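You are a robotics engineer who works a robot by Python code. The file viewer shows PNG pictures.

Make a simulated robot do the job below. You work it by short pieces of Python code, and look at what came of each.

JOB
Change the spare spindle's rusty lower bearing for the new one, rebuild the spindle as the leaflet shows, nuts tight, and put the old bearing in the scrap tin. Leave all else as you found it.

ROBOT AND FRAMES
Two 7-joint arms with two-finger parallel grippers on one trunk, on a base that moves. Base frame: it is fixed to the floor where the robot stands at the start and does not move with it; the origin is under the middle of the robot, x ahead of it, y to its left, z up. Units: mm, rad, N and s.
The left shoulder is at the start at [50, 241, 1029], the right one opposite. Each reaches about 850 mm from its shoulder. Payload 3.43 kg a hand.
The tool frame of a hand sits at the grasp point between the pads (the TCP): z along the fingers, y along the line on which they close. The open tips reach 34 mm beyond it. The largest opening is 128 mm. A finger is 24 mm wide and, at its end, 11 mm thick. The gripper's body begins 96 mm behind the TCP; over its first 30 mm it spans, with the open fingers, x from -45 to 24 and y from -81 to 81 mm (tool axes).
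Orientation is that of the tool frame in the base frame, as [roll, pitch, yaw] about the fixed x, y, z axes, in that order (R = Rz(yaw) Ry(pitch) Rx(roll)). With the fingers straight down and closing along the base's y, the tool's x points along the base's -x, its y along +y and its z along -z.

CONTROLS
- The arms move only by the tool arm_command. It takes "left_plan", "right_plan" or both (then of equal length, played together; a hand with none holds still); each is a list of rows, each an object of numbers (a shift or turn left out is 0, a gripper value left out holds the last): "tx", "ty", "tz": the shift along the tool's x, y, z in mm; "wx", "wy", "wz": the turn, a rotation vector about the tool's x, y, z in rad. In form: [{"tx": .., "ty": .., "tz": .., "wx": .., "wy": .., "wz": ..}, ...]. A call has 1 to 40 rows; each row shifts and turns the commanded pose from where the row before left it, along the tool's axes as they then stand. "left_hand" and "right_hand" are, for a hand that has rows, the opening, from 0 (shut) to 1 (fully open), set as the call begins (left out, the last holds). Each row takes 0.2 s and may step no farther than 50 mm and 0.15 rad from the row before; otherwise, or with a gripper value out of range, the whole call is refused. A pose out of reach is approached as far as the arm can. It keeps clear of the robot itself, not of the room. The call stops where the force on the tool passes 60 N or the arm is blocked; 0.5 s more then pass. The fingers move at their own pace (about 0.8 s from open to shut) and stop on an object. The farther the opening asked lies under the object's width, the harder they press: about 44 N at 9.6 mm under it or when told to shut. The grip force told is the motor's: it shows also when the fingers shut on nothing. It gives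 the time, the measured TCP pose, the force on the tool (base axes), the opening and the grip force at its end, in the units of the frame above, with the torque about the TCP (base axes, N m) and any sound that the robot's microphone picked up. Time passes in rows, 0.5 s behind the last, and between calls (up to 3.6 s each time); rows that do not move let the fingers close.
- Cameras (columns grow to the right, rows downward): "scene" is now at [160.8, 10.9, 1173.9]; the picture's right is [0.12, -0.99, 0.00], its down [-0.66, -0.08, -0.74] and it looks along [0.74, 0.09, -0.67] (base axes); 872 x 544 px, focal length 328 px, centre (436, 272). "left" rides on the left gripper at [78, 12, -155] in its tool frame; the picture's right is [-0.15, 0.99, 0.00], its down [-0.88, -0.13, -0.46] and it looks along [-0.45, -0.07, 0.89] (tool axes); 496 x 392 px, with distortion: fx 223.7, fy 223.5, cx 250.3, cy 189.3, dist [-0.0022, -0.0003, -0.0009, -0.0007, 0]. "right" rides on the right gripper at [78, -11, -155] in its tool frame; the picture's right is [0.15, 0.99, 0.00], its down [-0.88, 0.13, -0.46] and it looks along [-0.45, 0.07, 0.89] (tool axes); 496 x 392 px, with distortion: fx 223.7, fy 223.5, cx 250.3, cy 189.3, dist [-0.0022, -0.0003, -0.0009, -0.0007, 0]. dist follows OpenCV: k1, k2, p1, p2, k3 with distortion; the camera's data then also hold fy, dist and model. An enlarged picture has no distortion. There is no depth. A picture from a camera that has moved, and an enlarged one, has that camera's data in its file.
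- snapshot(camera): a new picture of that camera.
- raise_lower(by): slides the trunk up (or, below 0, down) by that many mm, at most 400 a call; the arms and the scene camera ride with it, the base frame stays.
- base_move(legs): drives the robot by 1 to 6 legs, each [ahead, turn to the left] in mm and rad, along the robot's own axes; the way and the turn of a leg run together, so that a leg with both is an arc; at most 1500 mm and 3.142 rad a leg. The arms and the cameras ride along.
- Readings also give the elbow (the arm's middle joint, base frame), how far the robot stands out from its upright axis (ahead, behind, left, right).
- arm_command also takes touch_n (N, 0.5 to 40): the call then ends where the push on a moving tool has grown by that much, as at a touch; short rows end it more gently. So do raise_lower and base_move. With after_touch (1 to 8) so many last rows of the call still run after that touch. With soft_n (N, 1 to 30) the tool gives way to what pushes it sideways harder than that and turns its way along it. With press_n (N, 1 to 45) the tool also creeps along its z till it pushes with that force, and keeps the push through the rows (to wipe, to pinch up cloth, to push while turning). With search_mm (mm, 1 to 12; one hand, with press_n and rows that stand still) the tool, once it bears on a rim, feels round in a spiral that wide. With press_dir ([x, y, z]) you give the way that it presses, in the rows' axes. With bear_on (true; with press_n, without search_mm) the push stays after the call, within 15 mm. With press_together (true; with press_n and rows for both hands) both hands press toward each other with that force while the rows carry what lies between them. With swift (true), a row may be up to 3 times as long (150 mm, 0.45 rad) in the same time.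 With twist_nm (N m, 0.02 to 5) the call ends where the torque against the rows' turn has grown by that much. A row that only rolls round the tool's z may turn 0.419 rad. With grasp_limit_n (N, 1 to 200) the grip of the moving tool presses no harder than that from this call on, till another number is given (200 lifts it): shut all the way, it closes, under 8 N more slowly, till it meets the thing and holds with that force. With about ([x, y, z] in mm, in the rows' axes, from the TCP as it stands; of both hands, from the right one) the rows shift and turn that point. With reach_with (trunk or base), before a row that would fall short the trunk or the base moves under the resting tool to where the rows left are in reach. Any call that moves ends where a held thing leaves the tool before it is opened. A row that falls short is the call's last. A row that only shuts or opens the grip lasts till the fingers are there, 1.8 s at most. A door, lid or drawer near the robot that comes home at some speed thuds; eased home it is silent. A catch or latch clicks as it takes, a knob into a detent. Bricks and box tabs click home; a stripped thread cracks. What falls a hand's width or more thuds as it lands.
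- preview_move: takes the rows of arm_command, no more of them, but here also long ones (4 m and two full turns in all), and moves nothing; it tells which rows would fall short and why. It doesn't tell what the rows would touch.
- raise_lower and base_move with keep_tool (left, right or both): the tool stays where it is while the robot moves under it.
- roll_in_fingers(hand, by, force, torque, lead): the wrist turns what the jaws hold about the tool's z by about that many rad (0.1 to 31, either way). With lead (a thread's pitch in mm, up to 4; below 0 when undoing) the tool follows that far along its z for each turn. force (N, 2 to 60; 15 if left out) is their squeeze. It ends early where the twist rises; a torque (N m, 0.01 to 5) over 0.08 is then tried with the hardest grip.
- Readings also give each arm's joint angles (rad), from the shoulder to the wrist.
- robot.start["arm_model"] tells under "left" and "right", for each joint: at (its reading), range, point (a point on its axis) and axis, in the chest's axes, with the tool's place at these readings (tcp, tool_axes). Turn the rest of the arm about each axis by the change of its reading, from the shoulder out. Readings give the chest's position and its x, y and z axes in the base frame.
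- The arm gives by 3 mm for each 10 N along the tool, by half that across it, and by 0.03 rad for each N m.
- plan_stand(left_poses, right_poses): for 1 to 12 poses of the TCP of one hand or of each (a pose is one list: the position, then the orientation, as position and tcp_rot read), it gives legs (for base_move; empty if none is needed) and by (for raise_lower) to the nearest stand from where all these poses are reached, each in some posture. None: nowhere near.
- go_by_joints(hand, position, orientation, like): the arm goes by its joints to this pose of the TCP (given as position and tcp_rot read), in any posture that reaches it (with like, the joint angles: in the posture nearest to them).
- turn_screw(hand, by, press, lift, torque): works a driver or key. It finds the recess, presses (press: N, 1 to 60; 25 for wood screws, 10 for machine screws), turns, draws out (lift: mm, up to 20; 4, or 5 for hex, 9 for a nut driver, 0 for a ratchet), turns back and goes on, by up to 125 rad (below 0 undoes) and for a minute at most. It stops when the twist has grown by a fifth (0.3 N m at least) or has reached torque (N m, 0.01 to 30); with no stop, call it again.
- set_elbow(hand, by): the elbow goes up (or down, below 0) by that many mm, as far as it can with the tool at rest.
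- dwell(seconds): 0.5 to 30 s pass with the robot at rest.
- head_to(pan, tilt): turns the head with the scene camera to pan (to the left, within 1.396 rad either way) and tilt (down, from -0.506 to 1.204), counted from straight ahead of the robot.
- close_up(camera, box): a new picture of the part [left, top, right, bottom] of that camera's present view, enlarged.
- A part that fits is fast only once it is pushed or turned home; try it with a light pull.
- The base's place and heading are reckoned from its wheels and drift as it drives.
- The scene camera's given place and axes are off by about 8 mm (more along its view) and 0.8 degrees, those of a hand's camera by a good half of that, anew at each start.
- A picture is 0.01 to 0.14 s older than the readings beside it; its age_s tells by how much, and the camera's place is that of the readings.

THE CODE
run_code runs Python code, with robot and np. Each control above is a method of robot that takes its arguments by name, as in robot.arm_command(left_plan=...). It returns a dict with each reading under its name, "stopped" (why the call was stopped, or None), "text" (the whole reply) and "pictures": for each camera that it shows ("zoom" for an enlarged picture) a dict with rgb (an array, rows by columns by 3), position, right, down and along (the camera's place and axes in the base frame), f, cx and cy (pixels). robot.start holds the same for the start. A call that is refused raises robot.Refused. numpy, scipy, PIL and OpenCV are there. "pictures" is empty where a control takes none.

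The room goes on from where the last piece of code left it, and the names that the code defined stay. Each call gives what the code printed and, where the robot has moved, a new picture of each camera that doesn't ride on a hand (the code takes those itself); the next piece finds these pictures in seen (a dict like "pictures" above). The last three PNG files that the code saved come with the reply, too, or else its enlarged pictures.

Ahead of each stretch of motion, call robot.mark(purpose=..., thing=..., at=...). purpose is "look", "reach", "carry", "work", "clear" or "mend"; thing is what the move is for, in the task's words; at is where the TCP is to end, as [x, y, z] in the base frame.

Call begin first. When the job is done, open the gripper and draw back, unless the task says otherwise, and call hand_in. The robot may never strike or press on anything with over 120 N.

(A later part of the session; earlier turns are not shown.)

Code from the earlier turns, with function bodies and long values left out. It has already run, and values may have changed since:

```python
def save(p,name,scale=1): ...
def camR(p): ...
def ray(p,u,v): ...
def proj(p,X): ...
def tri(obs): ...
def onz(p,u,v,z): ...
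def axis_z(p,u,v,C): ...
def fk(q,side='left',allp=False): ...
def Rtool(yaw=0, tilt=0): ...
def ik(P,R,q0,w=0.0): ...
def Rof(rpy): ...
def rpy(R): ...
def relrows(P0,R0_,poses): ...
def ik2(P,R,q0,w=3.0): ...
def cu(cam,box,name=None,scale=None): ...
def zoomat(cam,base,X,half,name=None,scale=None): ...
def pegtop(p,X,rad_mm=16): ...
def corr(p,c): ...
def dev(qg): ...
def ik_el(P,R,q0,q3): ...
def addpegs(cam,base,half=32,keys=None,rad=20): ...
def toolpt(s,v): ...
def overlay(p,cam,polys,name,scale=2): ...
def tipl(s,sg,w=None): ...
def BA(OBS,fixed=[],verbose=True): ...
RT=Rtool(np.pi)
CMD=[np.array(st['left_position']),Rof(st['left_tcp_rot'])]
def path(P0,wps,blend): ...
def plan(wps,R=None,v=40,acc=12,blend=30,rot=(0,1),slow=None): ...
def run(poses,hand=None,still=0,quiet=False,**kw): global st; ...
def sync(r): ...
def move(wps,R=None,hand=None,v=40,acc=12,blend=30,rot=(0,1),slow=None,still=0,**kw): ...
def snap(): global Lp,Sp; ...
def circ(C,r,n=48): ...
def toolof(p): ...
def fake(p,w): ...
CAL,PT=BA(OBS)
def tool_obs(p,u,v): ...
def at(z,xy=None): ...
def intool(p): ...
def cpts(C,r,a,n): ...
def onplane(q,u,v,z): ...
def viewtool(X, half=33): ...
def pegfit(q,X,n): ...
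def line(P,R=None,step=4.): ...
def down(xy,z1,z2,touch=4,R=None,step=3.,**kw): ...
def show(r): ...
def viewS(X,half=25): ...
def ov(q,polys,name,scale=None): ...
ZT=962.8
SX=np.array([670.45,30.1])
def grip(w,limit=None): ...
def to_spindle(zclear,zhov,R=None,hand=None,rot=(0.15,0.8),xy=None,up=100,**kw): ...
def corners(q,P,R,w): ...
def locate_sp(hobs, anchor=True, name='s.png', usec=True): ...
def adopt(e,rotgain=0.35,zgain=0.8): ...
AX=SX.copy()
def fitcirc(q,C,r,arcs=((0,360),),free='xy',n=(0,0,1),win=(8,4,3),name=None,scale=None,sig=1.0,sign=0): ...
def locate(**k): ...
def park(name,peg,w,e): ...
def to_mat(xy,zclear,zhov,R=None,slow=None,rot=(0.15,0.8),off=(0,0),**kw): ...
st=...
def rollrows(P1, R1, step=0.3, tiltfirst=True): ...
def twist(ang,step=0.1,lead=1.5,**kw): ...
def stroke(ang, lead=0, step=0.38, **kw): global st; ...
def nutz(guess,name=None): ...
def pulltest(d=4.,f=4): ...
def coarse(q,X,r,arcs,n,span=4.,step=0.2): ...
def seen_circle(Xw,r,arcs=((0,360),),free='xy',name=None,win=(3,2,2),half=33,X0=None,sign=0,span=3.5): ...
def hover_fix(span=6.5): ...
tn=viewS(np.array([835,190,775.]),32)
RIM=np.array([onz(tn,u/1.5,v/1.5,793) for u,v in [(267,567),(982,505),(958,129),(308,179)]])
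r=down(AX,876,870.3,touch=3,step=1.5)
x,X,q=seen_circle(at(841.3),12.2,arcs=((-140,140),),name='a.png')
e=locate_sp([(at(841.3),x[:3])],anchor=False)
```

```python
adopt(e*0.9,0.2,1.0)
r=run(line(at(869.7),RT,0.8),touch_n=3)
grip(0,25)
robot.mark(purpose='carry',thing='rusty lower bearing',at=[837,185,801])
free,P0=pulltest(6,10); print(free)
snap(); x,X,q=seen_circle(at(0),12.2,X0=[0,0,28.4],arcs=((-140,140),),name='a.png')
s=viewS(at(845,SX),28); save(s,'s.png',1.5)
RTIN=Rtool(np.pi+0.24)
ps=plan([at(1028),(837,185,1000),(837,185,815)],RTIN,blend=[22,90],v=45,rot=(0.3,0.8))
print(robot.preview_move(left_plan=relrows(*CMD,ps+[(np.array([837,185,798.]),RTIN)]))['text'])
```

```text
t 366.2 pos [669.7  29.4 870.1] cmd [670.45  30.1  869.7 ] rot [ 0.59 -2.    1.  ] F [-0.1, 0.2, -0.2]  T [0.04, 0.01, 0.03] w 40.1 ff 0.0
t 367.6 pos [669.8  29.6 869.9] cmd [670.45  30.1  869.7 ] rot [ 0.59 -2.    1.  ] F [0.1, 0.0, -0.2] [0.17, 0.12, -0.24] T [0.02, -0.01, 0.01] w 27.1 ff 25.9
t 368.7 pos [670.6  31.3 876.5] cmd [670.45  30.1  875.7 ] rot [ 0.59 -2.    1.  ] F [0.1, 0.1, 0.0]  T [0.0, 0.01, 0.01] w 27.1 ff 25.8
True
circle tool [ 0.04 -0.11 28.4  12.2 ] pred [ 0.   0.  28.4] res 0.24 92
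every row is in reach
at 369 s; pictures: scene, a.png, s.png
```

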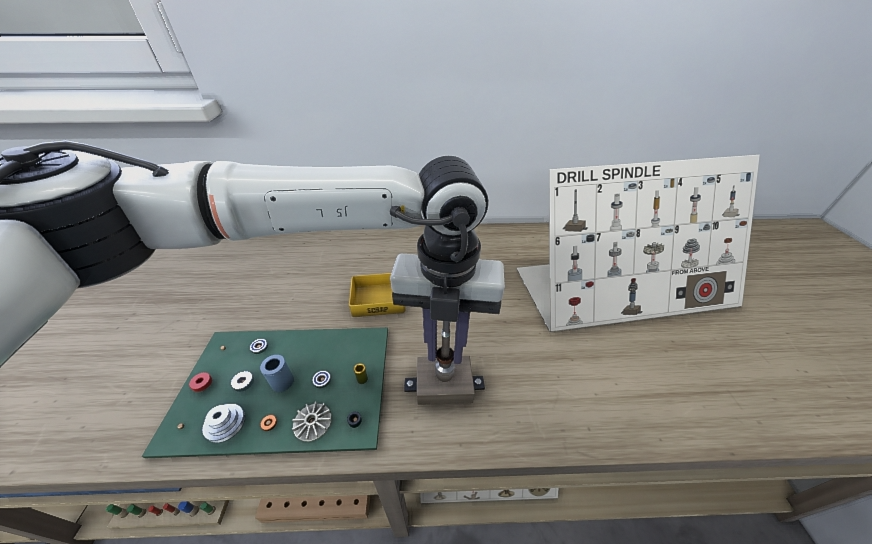

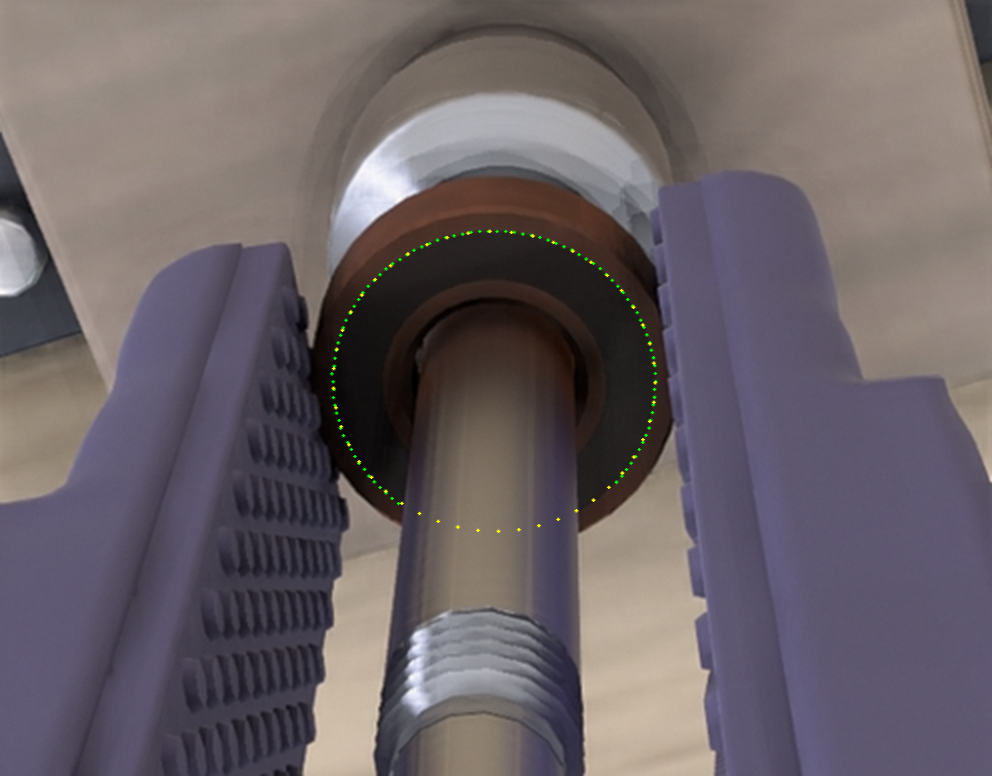

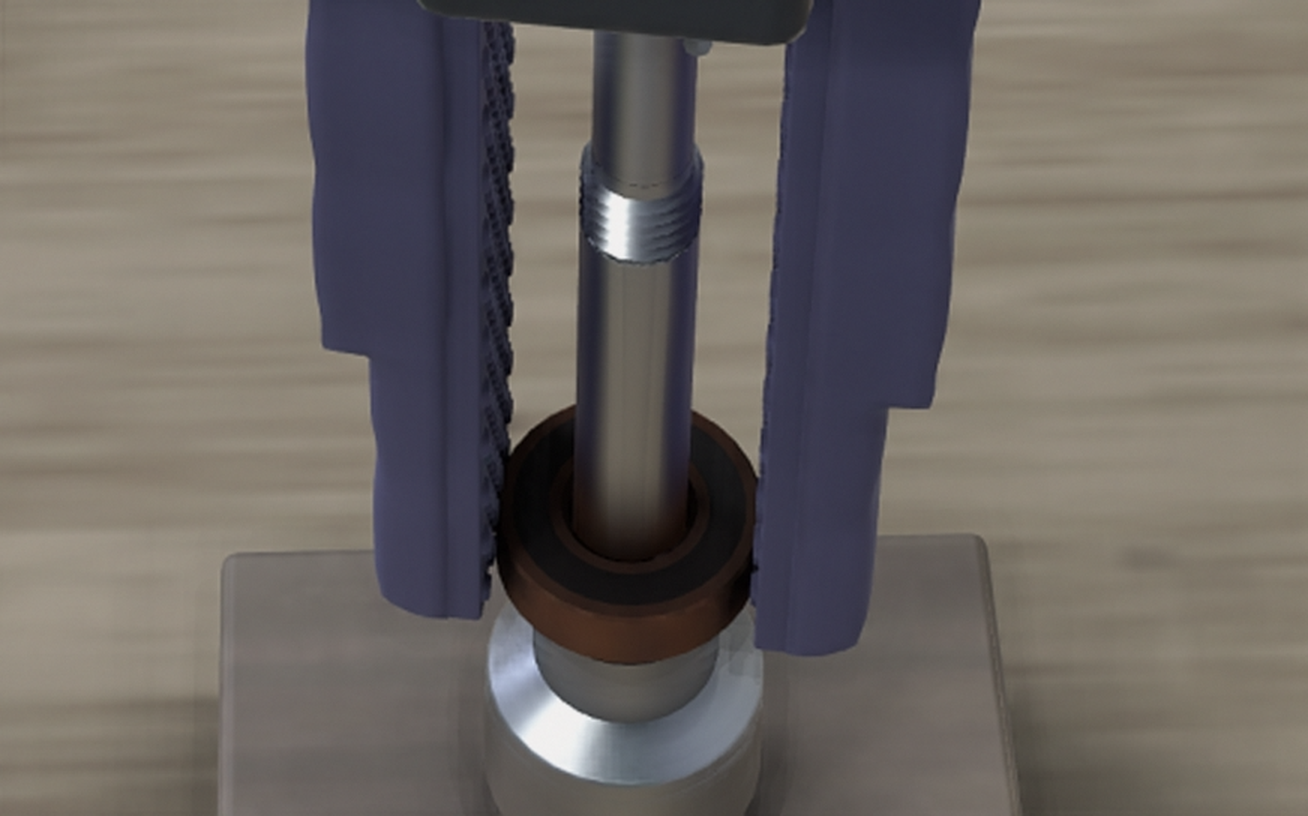

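```python
CMD[0][1]+=0.6
move([at(890),at(1028),(837,185,1000),(837,185,838)],RTIN,blend=[4,22,90],v=45,rot=(0.35,0.8),slow=[(0,70,12),(70,128,20)],still=1)
print(st['left_joint angles'])
snap(); q=viewtool([0,0,45],85); ov(q,[np.array([CMD[1].T@(p-CMD[0]) for p in RIM]),circ([0,0,75],14)],'a.png')
s=viewS(at(835,SX),28); ov(s,[circ(at(833.3),10)],'s.png')
```

```text
t 373.2 pos [838.  186.2 838. ] cmd [837. 185. 838.] rot [-5.91  0.61  1.01] F [-0.7, 0.5, 0.3]  T [-0.02, -0.01, 0.0] w 27.1 ff 25.7
[1.494, 0.255, -1.625, 0.712, -1.559, 1.466, 0.7]
at 373 s; pictures: scene, a.png, s.png
```

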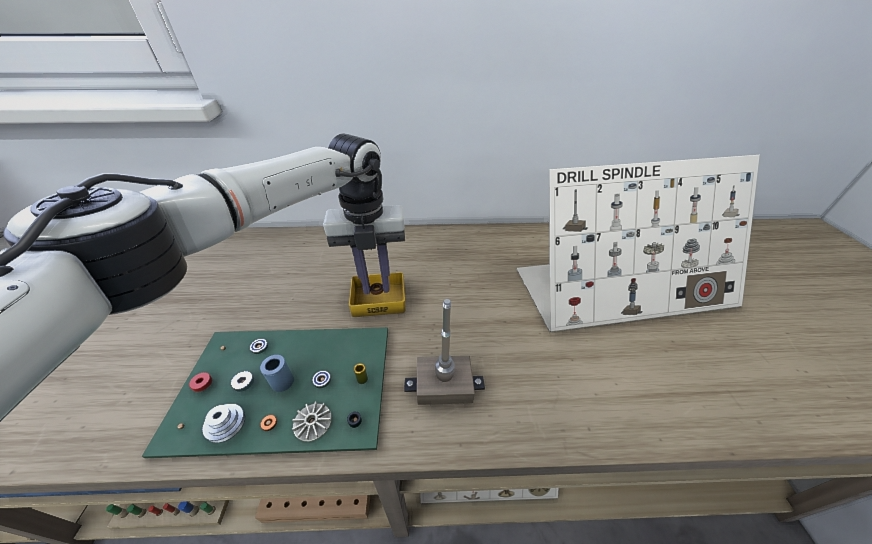

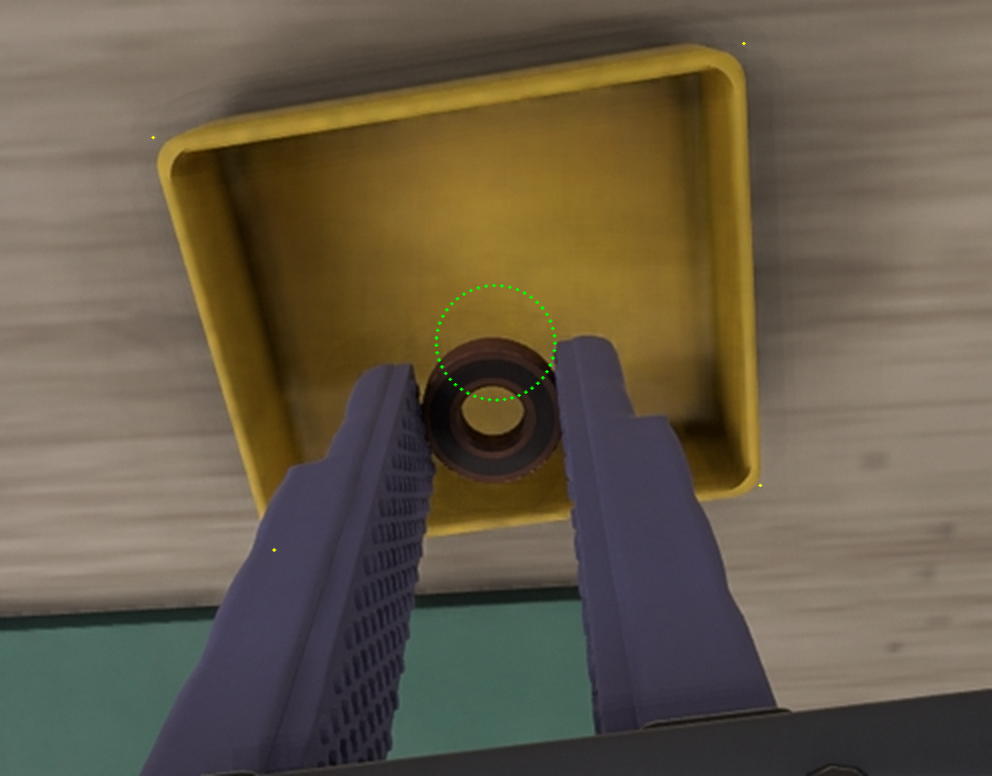

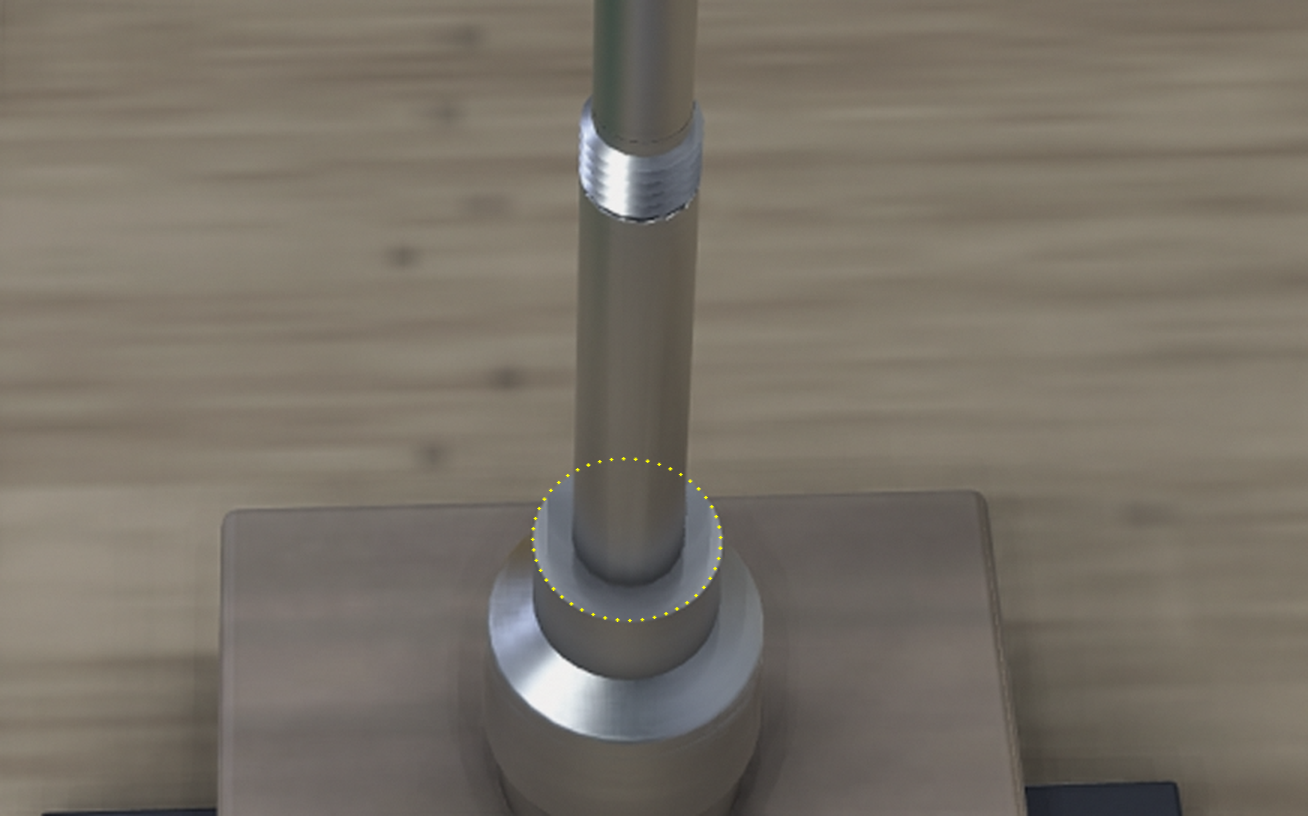

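```python
r=down((837,185),812,795,touch=2.5,step=3,R=RTIN)
snap(); q=viewtool([0,0,35],60); save(q,'a.png',2)
s=viewS(np.array([697.5,374,775.]),20); C=coarse(s,np.array([697.5,374,775.3]),12.2,((0,360),),(0,0,1),5); nb=fitcirc(s,C,12.2,free='xyr',win=(3,2,2),name='s.png'); print(nb)
```

```text
t 376.2 pos [835.8 184.4 799.3] cmd [837.  185.  799.3] rot [-5.91  0.61  1.01] F [-0.3, 0.3, 0.9]  T [0.0, -0.02, 0.0] w 27.1 ff 26.0
    ["stopped in row 12 (left hand): the force on the tool changed by as much as was asked; the commanded pose now lies on the row's line, as far along as the tool got"]
(array([697.71, 372.55, 775.3 ,  12.15]), 0.24283423145369099, 120)
at 376 s; pictures: scene, a.png, s.png
```

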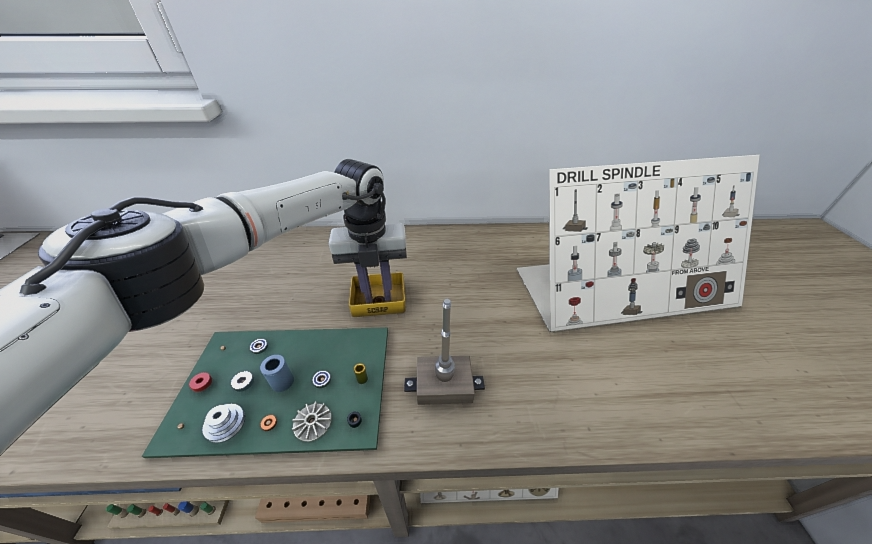

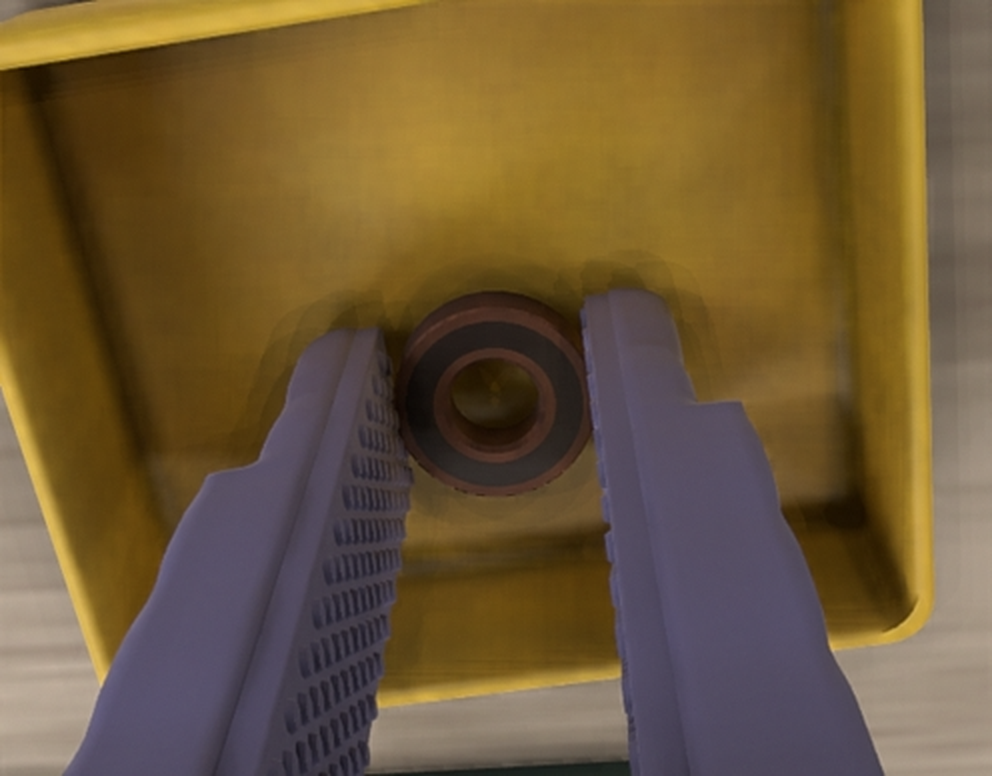

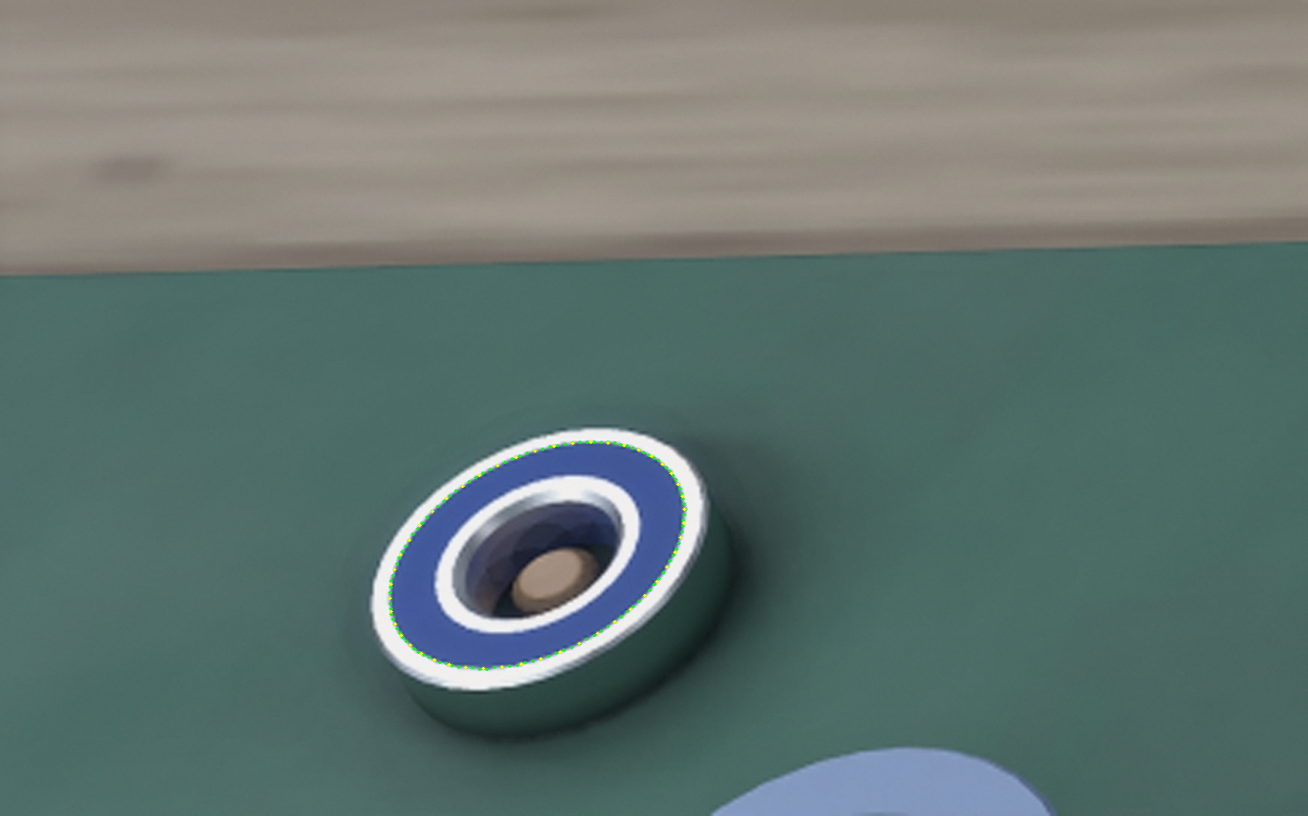

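```python
robot.mark(purpose='clear',thing='rusty lower bearing',at=[837,185,870]); grip(40)
NB=np.array([697.7,372.6])
robot.mark(purpose='reach',thing='new bearing',at=at(804,NB).tolist())
move([(837,185,895),at(895,NB),at(820,NB)],RT,blend=[50,60],v=45,rot=(0.2,0.8),still=1)
def part_fix(Xw,r,arcs=((0,360),),free='xy',half=33,name='a.png',span=6):
    snap(); x,X,q=seen_circle(Xw,r,arcs=arcs,name=name,span=span,half=half)
    n=CMD[1].T@[0,0,-1.]; xz=fitcirc(q,x[:3],r,arcs,'xyz',n,(3,2,2)); print('  with z free',xz[0],'reading dz',st['left_position'][2]-CMD[0][2])
    return x[:3],X,xz[0][:3],q
x,X,xz,q=part_fix(at(775.5,NB),12.2)
```

```text
t 377.0 pos [835.7 184.5 799.3] cmd [837.  185.  799.3] rot [-5.91  0.61  1.01] F [-0.5, -0.5, -0.1] [-0.06, 0.11, 0.15] T [0.01, 0.0, -0.02] w 39.7 ff 0.1
t 379.8 pos [696.4 373.2 819.9] cmd [697.7 372.6 820. ] rot [-5.59  2.01 -2.99] F [0.3, -0.1, 0.2]  T [0.02, -0.02, -0.01] w 39.7 ff 0.0
circle tool [ 1.09  1.09 44.5  12.2 ] pred [ 0.   0.  44.5] res 0.24 120
  with z free [ 1.26  1.12 44.   12.2 ] reading dz -0.10000000000002274
at 380 s; pictures: scene, a.png
```

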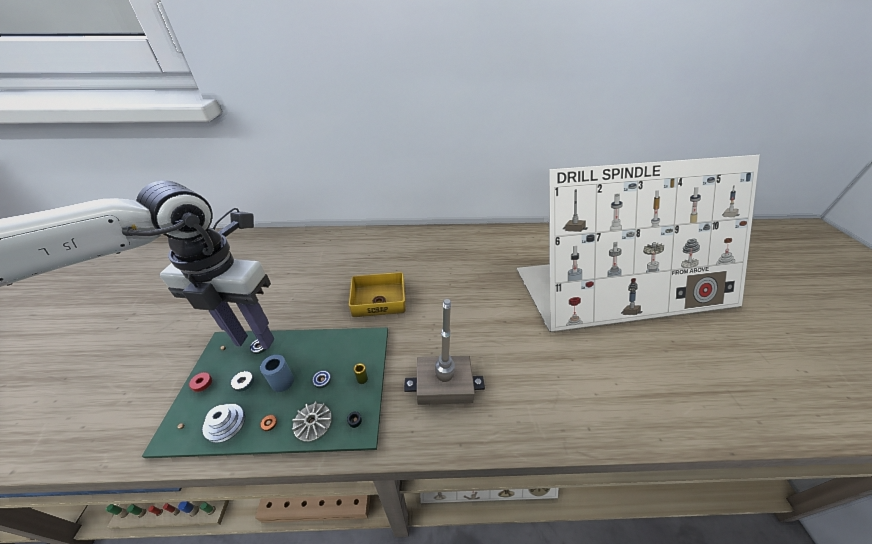

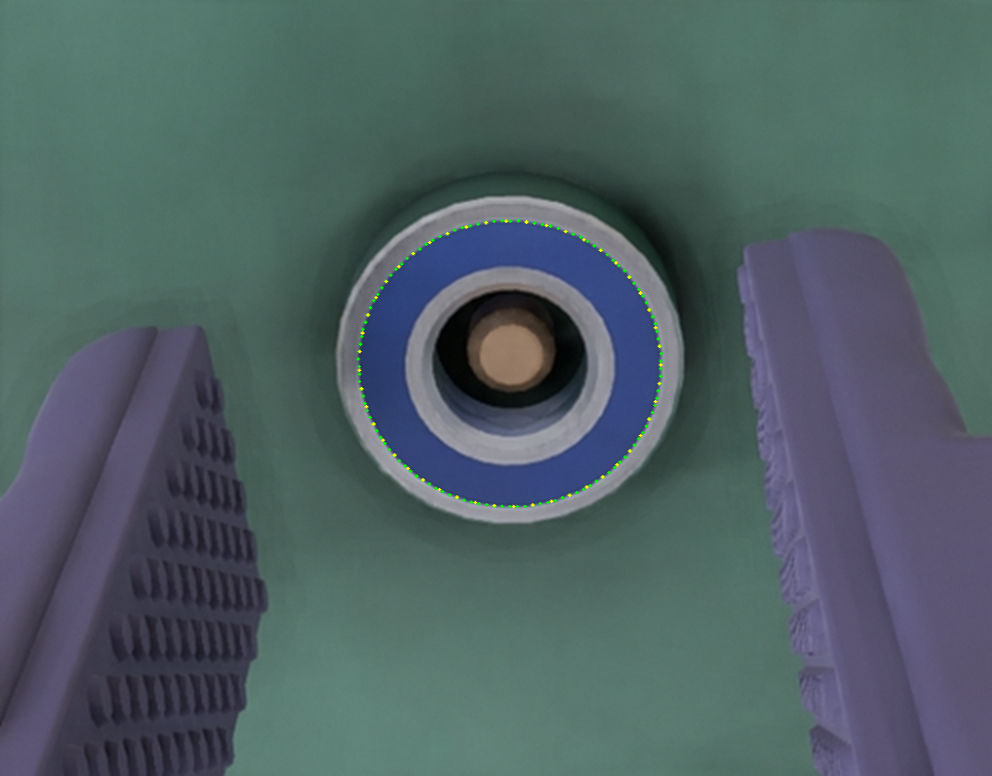

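```python
def goto_part(xt,ztool,R=None,gain=0.85,rg=0.3,**kw):
    R=RT if R is None else R
    adopt(np.zeros(3),rg,1.0); Xw=CMD[0]+CMD[1]@(np.array(xt)*[gain,gain,1])
    return move([Xw+[0,0,ztool]],R,v=12,acc=6,**kw)
goto_part([1.2,1.1,44.2],28.4,rg=0.4)
grip(0,25)
x,X,xz,q=part_fix(CMD[0]+CMD[1]@[0,0,28.4],12.2)
```

```text
t 380.9 pos [698.4 372.8 804.4] cmd [698.71 371.64 804.2 ] rot [-5.59  2.   -0.99] F [1.2, -0.6, 0.8]  T [0.05, -0.01, 0.03] w 39.7 ff 0.1
t 382.0 pos [698.5 371.5 804.2] cmd [698.71 371.64 804.2 ] rot [ 2.59  1.   -2.  ] F [0.2, -0.1, -0.1] [0.3, -0.08, 0.08] T [0.03, 0.01, 0.06] w 26.7 ff 21.8
circle tool [-0.44 -0.1  28.4  12.2 ] pred [-0.  -0.  28.4] res 0.24 120
  with z free [-0.32 -0.08 28.11 12.2 ] reading dz -0.0013017089773939006
at 382 s; pictures: scene, a.png
```

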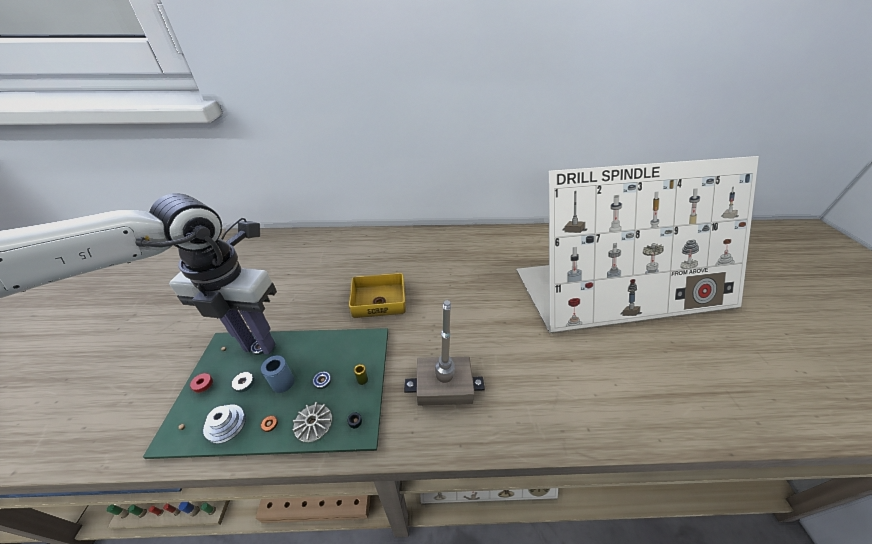

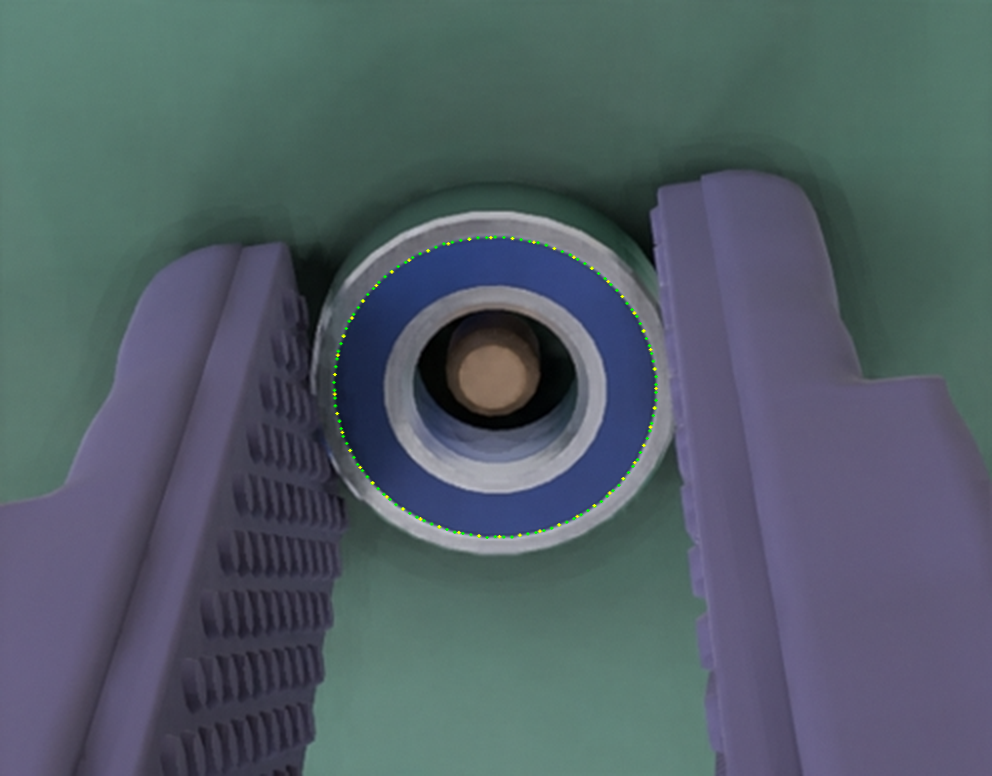

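```python
def carry_in(ztool_bottom,gap=7,R=None,off=(0,0),bias=(-0.7,2.0),**kw):
    zh=ZT+ztool_bottom+gap; xy=AX-np.array(off)+np.array(bias)
    r=to_spindle(zh+6,zh,R=R,xy=xy,slow=[(0,10,8)],**kw); CMD[0][:2]-=np.array(bias); return r
robot.mark(purpose='carry',thing='new bearing',at=at(869.5).tolist())
carry_in(36.2,off=(-0.35,0))
snap()
xs,Xs,q=seen_circle(at(833.3),10,arcs=((-110,110),),name='b.png',span=5)
e=locate_sp([(at(833.3),xs[:3])],anchor=False)
q=viewtool([0,0,45],45); ov(q,[circ(CMD[1].T@(PT['tip']-CMD[0]-e),4)],'a.png')
```

```text
t 385.5 pos [ 668.8   30.8 1005.1] cmd [ 670.1   32.1 1006. ] rot [ 3.59 -1.    0.  ] F [-1.1, -0.2, 1.4]  T [0.02, 0.01, 0.02] w 26.7 ff 22.0
circle tool [  1.55   1.94 172.7   10.  ] pred [ -0.35   0.   172.7 ] res 0.25 70
tip err [-1.96  1.16 -0.21] res [-0.62  0.2  -1.09 -0.14 -0.35  0.02]
at 386 s; pictures: scene, b.png, s.png, a.png
```

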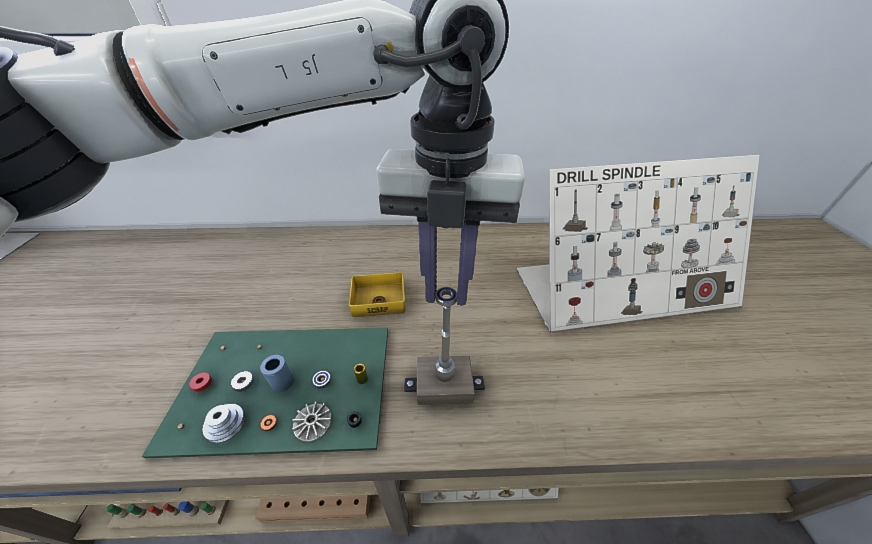

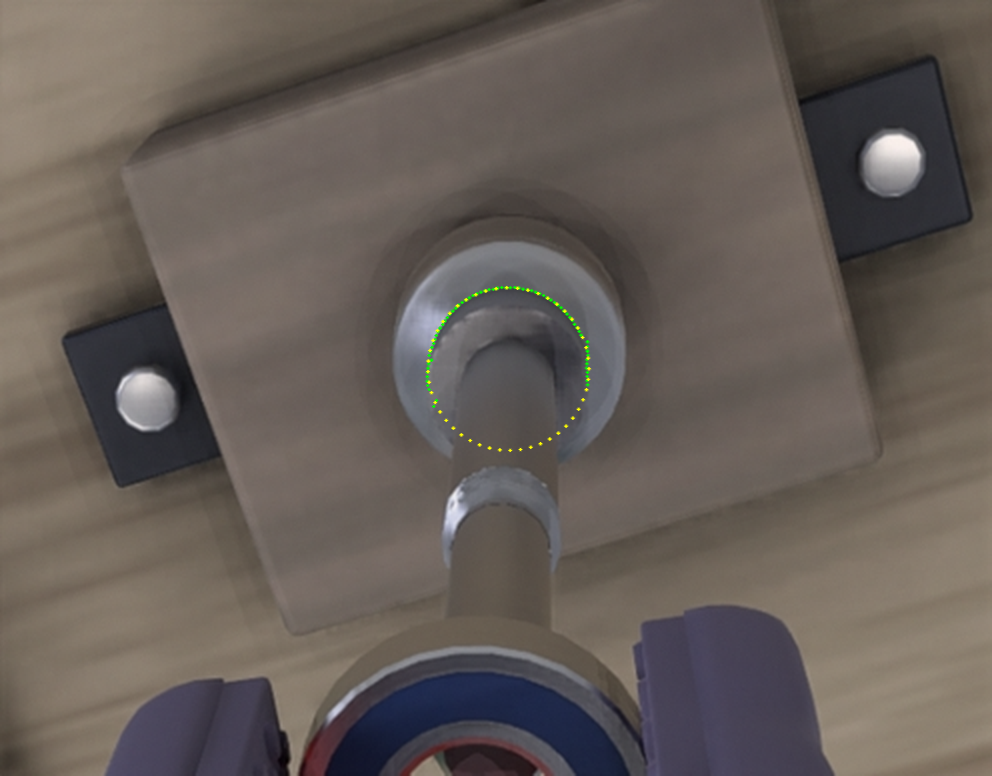

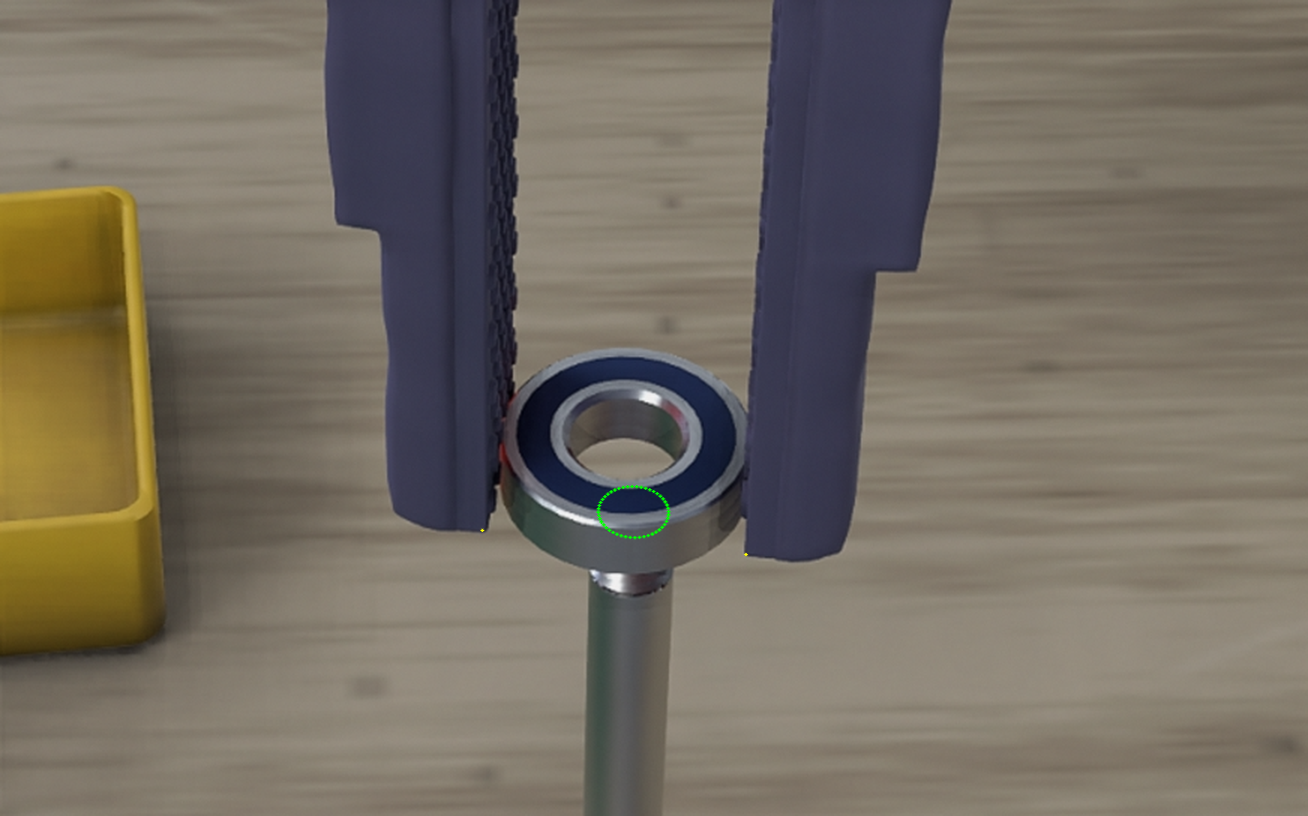

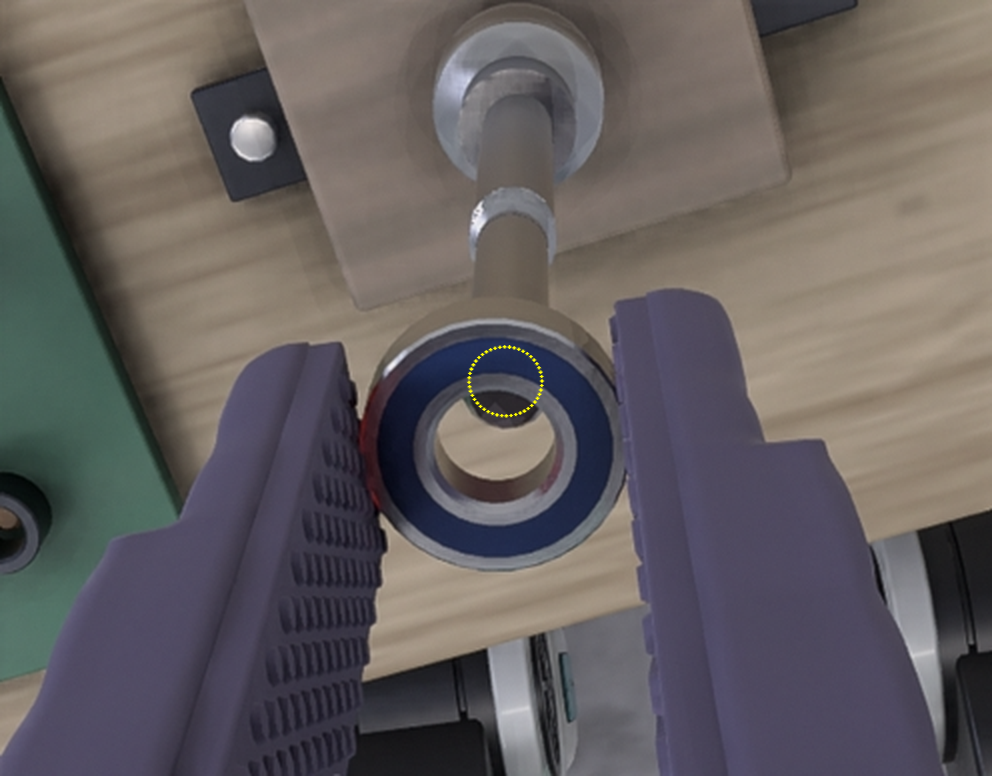

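```python
xt,X,q=seen_circle(PT['tip'],4,arcs=((125,235),),name='a.png',span=2.5)
e=locate_sp([(PT['tip'],xt[:3])],anchor=False)
def bolts(name=None):
    out=[]
    for k in ('boltL','boltR'):
        X=CMD[1].T@(PT[k]-CMD[0]); n=CMD[1].T@[0,0,-1.]; q=viewtool(X); C=coarse(q,X,4.7,((0,360),),n,6,0.25)
        x,res,c=fitcirc(q,C,4.7,free='xyr',n=n,win=(3,2,2),name=name and k+name); print(k,x,'pred',X,round(res,2),c)
        if res<0.5 and c>95: out.append((PT[k],x[:3]))
    return out
bo=bolts('.png'); e2=locate_sp(bo,anchor=False)
```

```text
circle tool [ 0.   1.  43.2  4. ] pred [-0.35  0.   43.2 ] res 0.03 37
tip err [-0.86  1.04 -1.33] res [-0.21 -0.04 -0.37 -0.11  0.06 -0.13]
boltL [ -9.66 -55.13 239.89   4.5 ] pred [ -9.44 -56.58 239.89] 0.28 120
boltR [  7.5   58.54 239.89   4.36] pred [  7.85  56.76 239.89] 0.25 120
tip err [-0.48  1.03 -1.59] res [-0.49  0.24  0.34 -0.41 -0.18 -0.35  0.15 -0.37]
at 386 s; pictures: boltL.png, boltR.png, s.png
```

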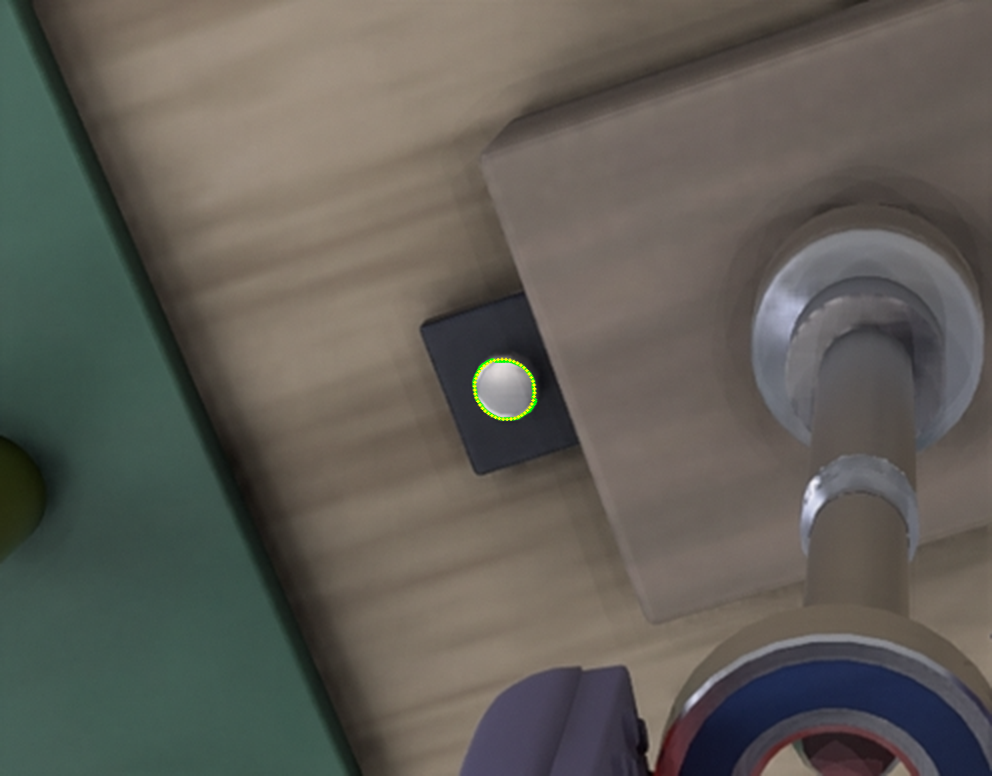

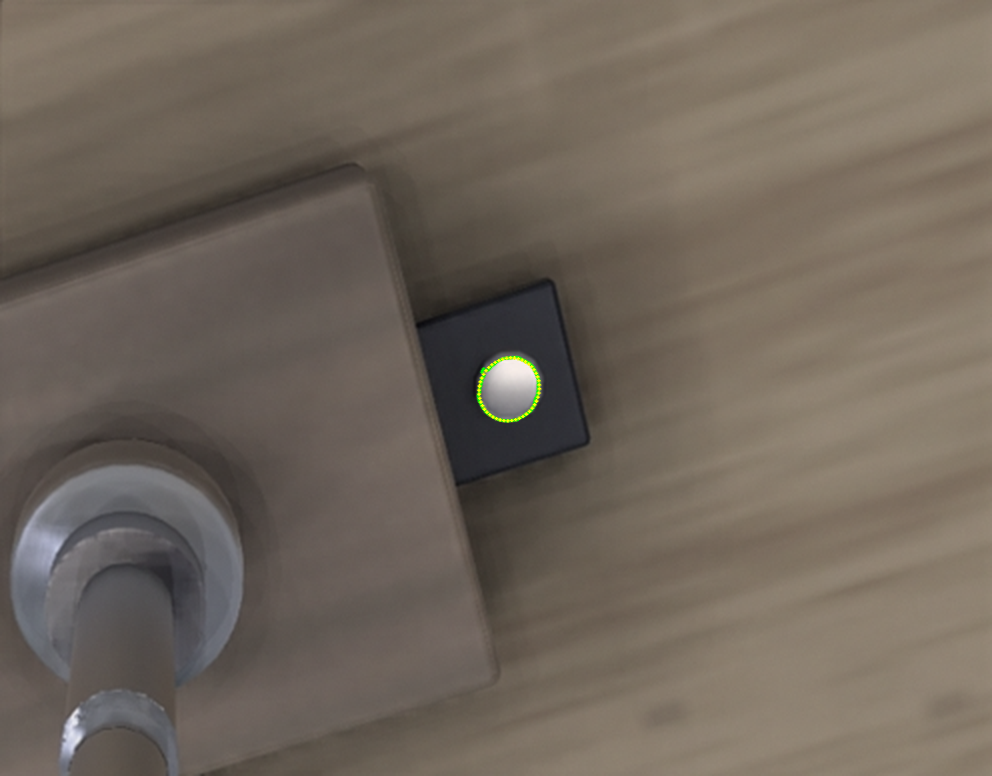

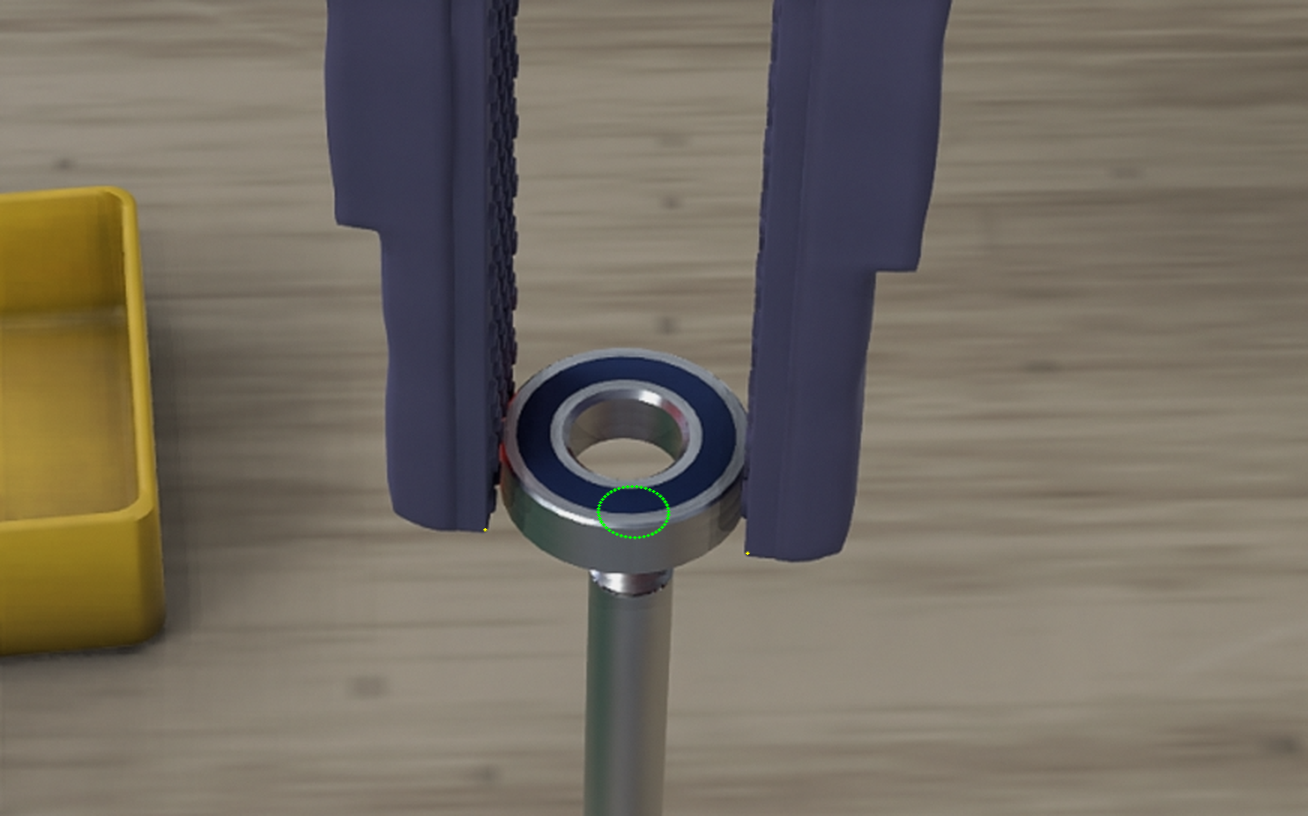

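```python
adopt(np.array([-0.7,0.8,-1.4]),0.3,0.9)
OFF=np.array([-0.35,0.0])
r=down(AX-OFF,1001,948,touch=6,step=5)
snap(); xt,X,q=seen_circle(PT['tip'],4,name='a.png',span=3); e=locate_sp([(PT['tip'],xt[:3])])
x,X,q=seen_circle(at(0),12.2,X0=[-0.35,0,28.2],arcs=((-140,140),),span=1.5)
```

```text
t 388.2 pos [670.6  30.7 947.9] cmd [670.8  30.1 948. ] rot [ 2.59 -2.   -1.  ] F [-0.9, 0.1, 0.0]  T [-0.01, -0.03, -0.01] w 26.7 ff 21.6
circle tool [ -0.08  -0.51 -14.8    4.  ] pred [ -0.35   0.   -14.8 ] res 0.25 110
anchor [ 0.   -0.02 -0.03] 0.01 120
tip err [-0.02 -0.42  0.34] res [ 0.25  0.01 -0.09  0.19  0.47 -0.01]
circle tool [-0.34 -0.09 28.2  12.2 ] pred [-0.35  0.   28.2 ] res 0.00 94
at 388 s; pictures: scene, a.png, s.png
```

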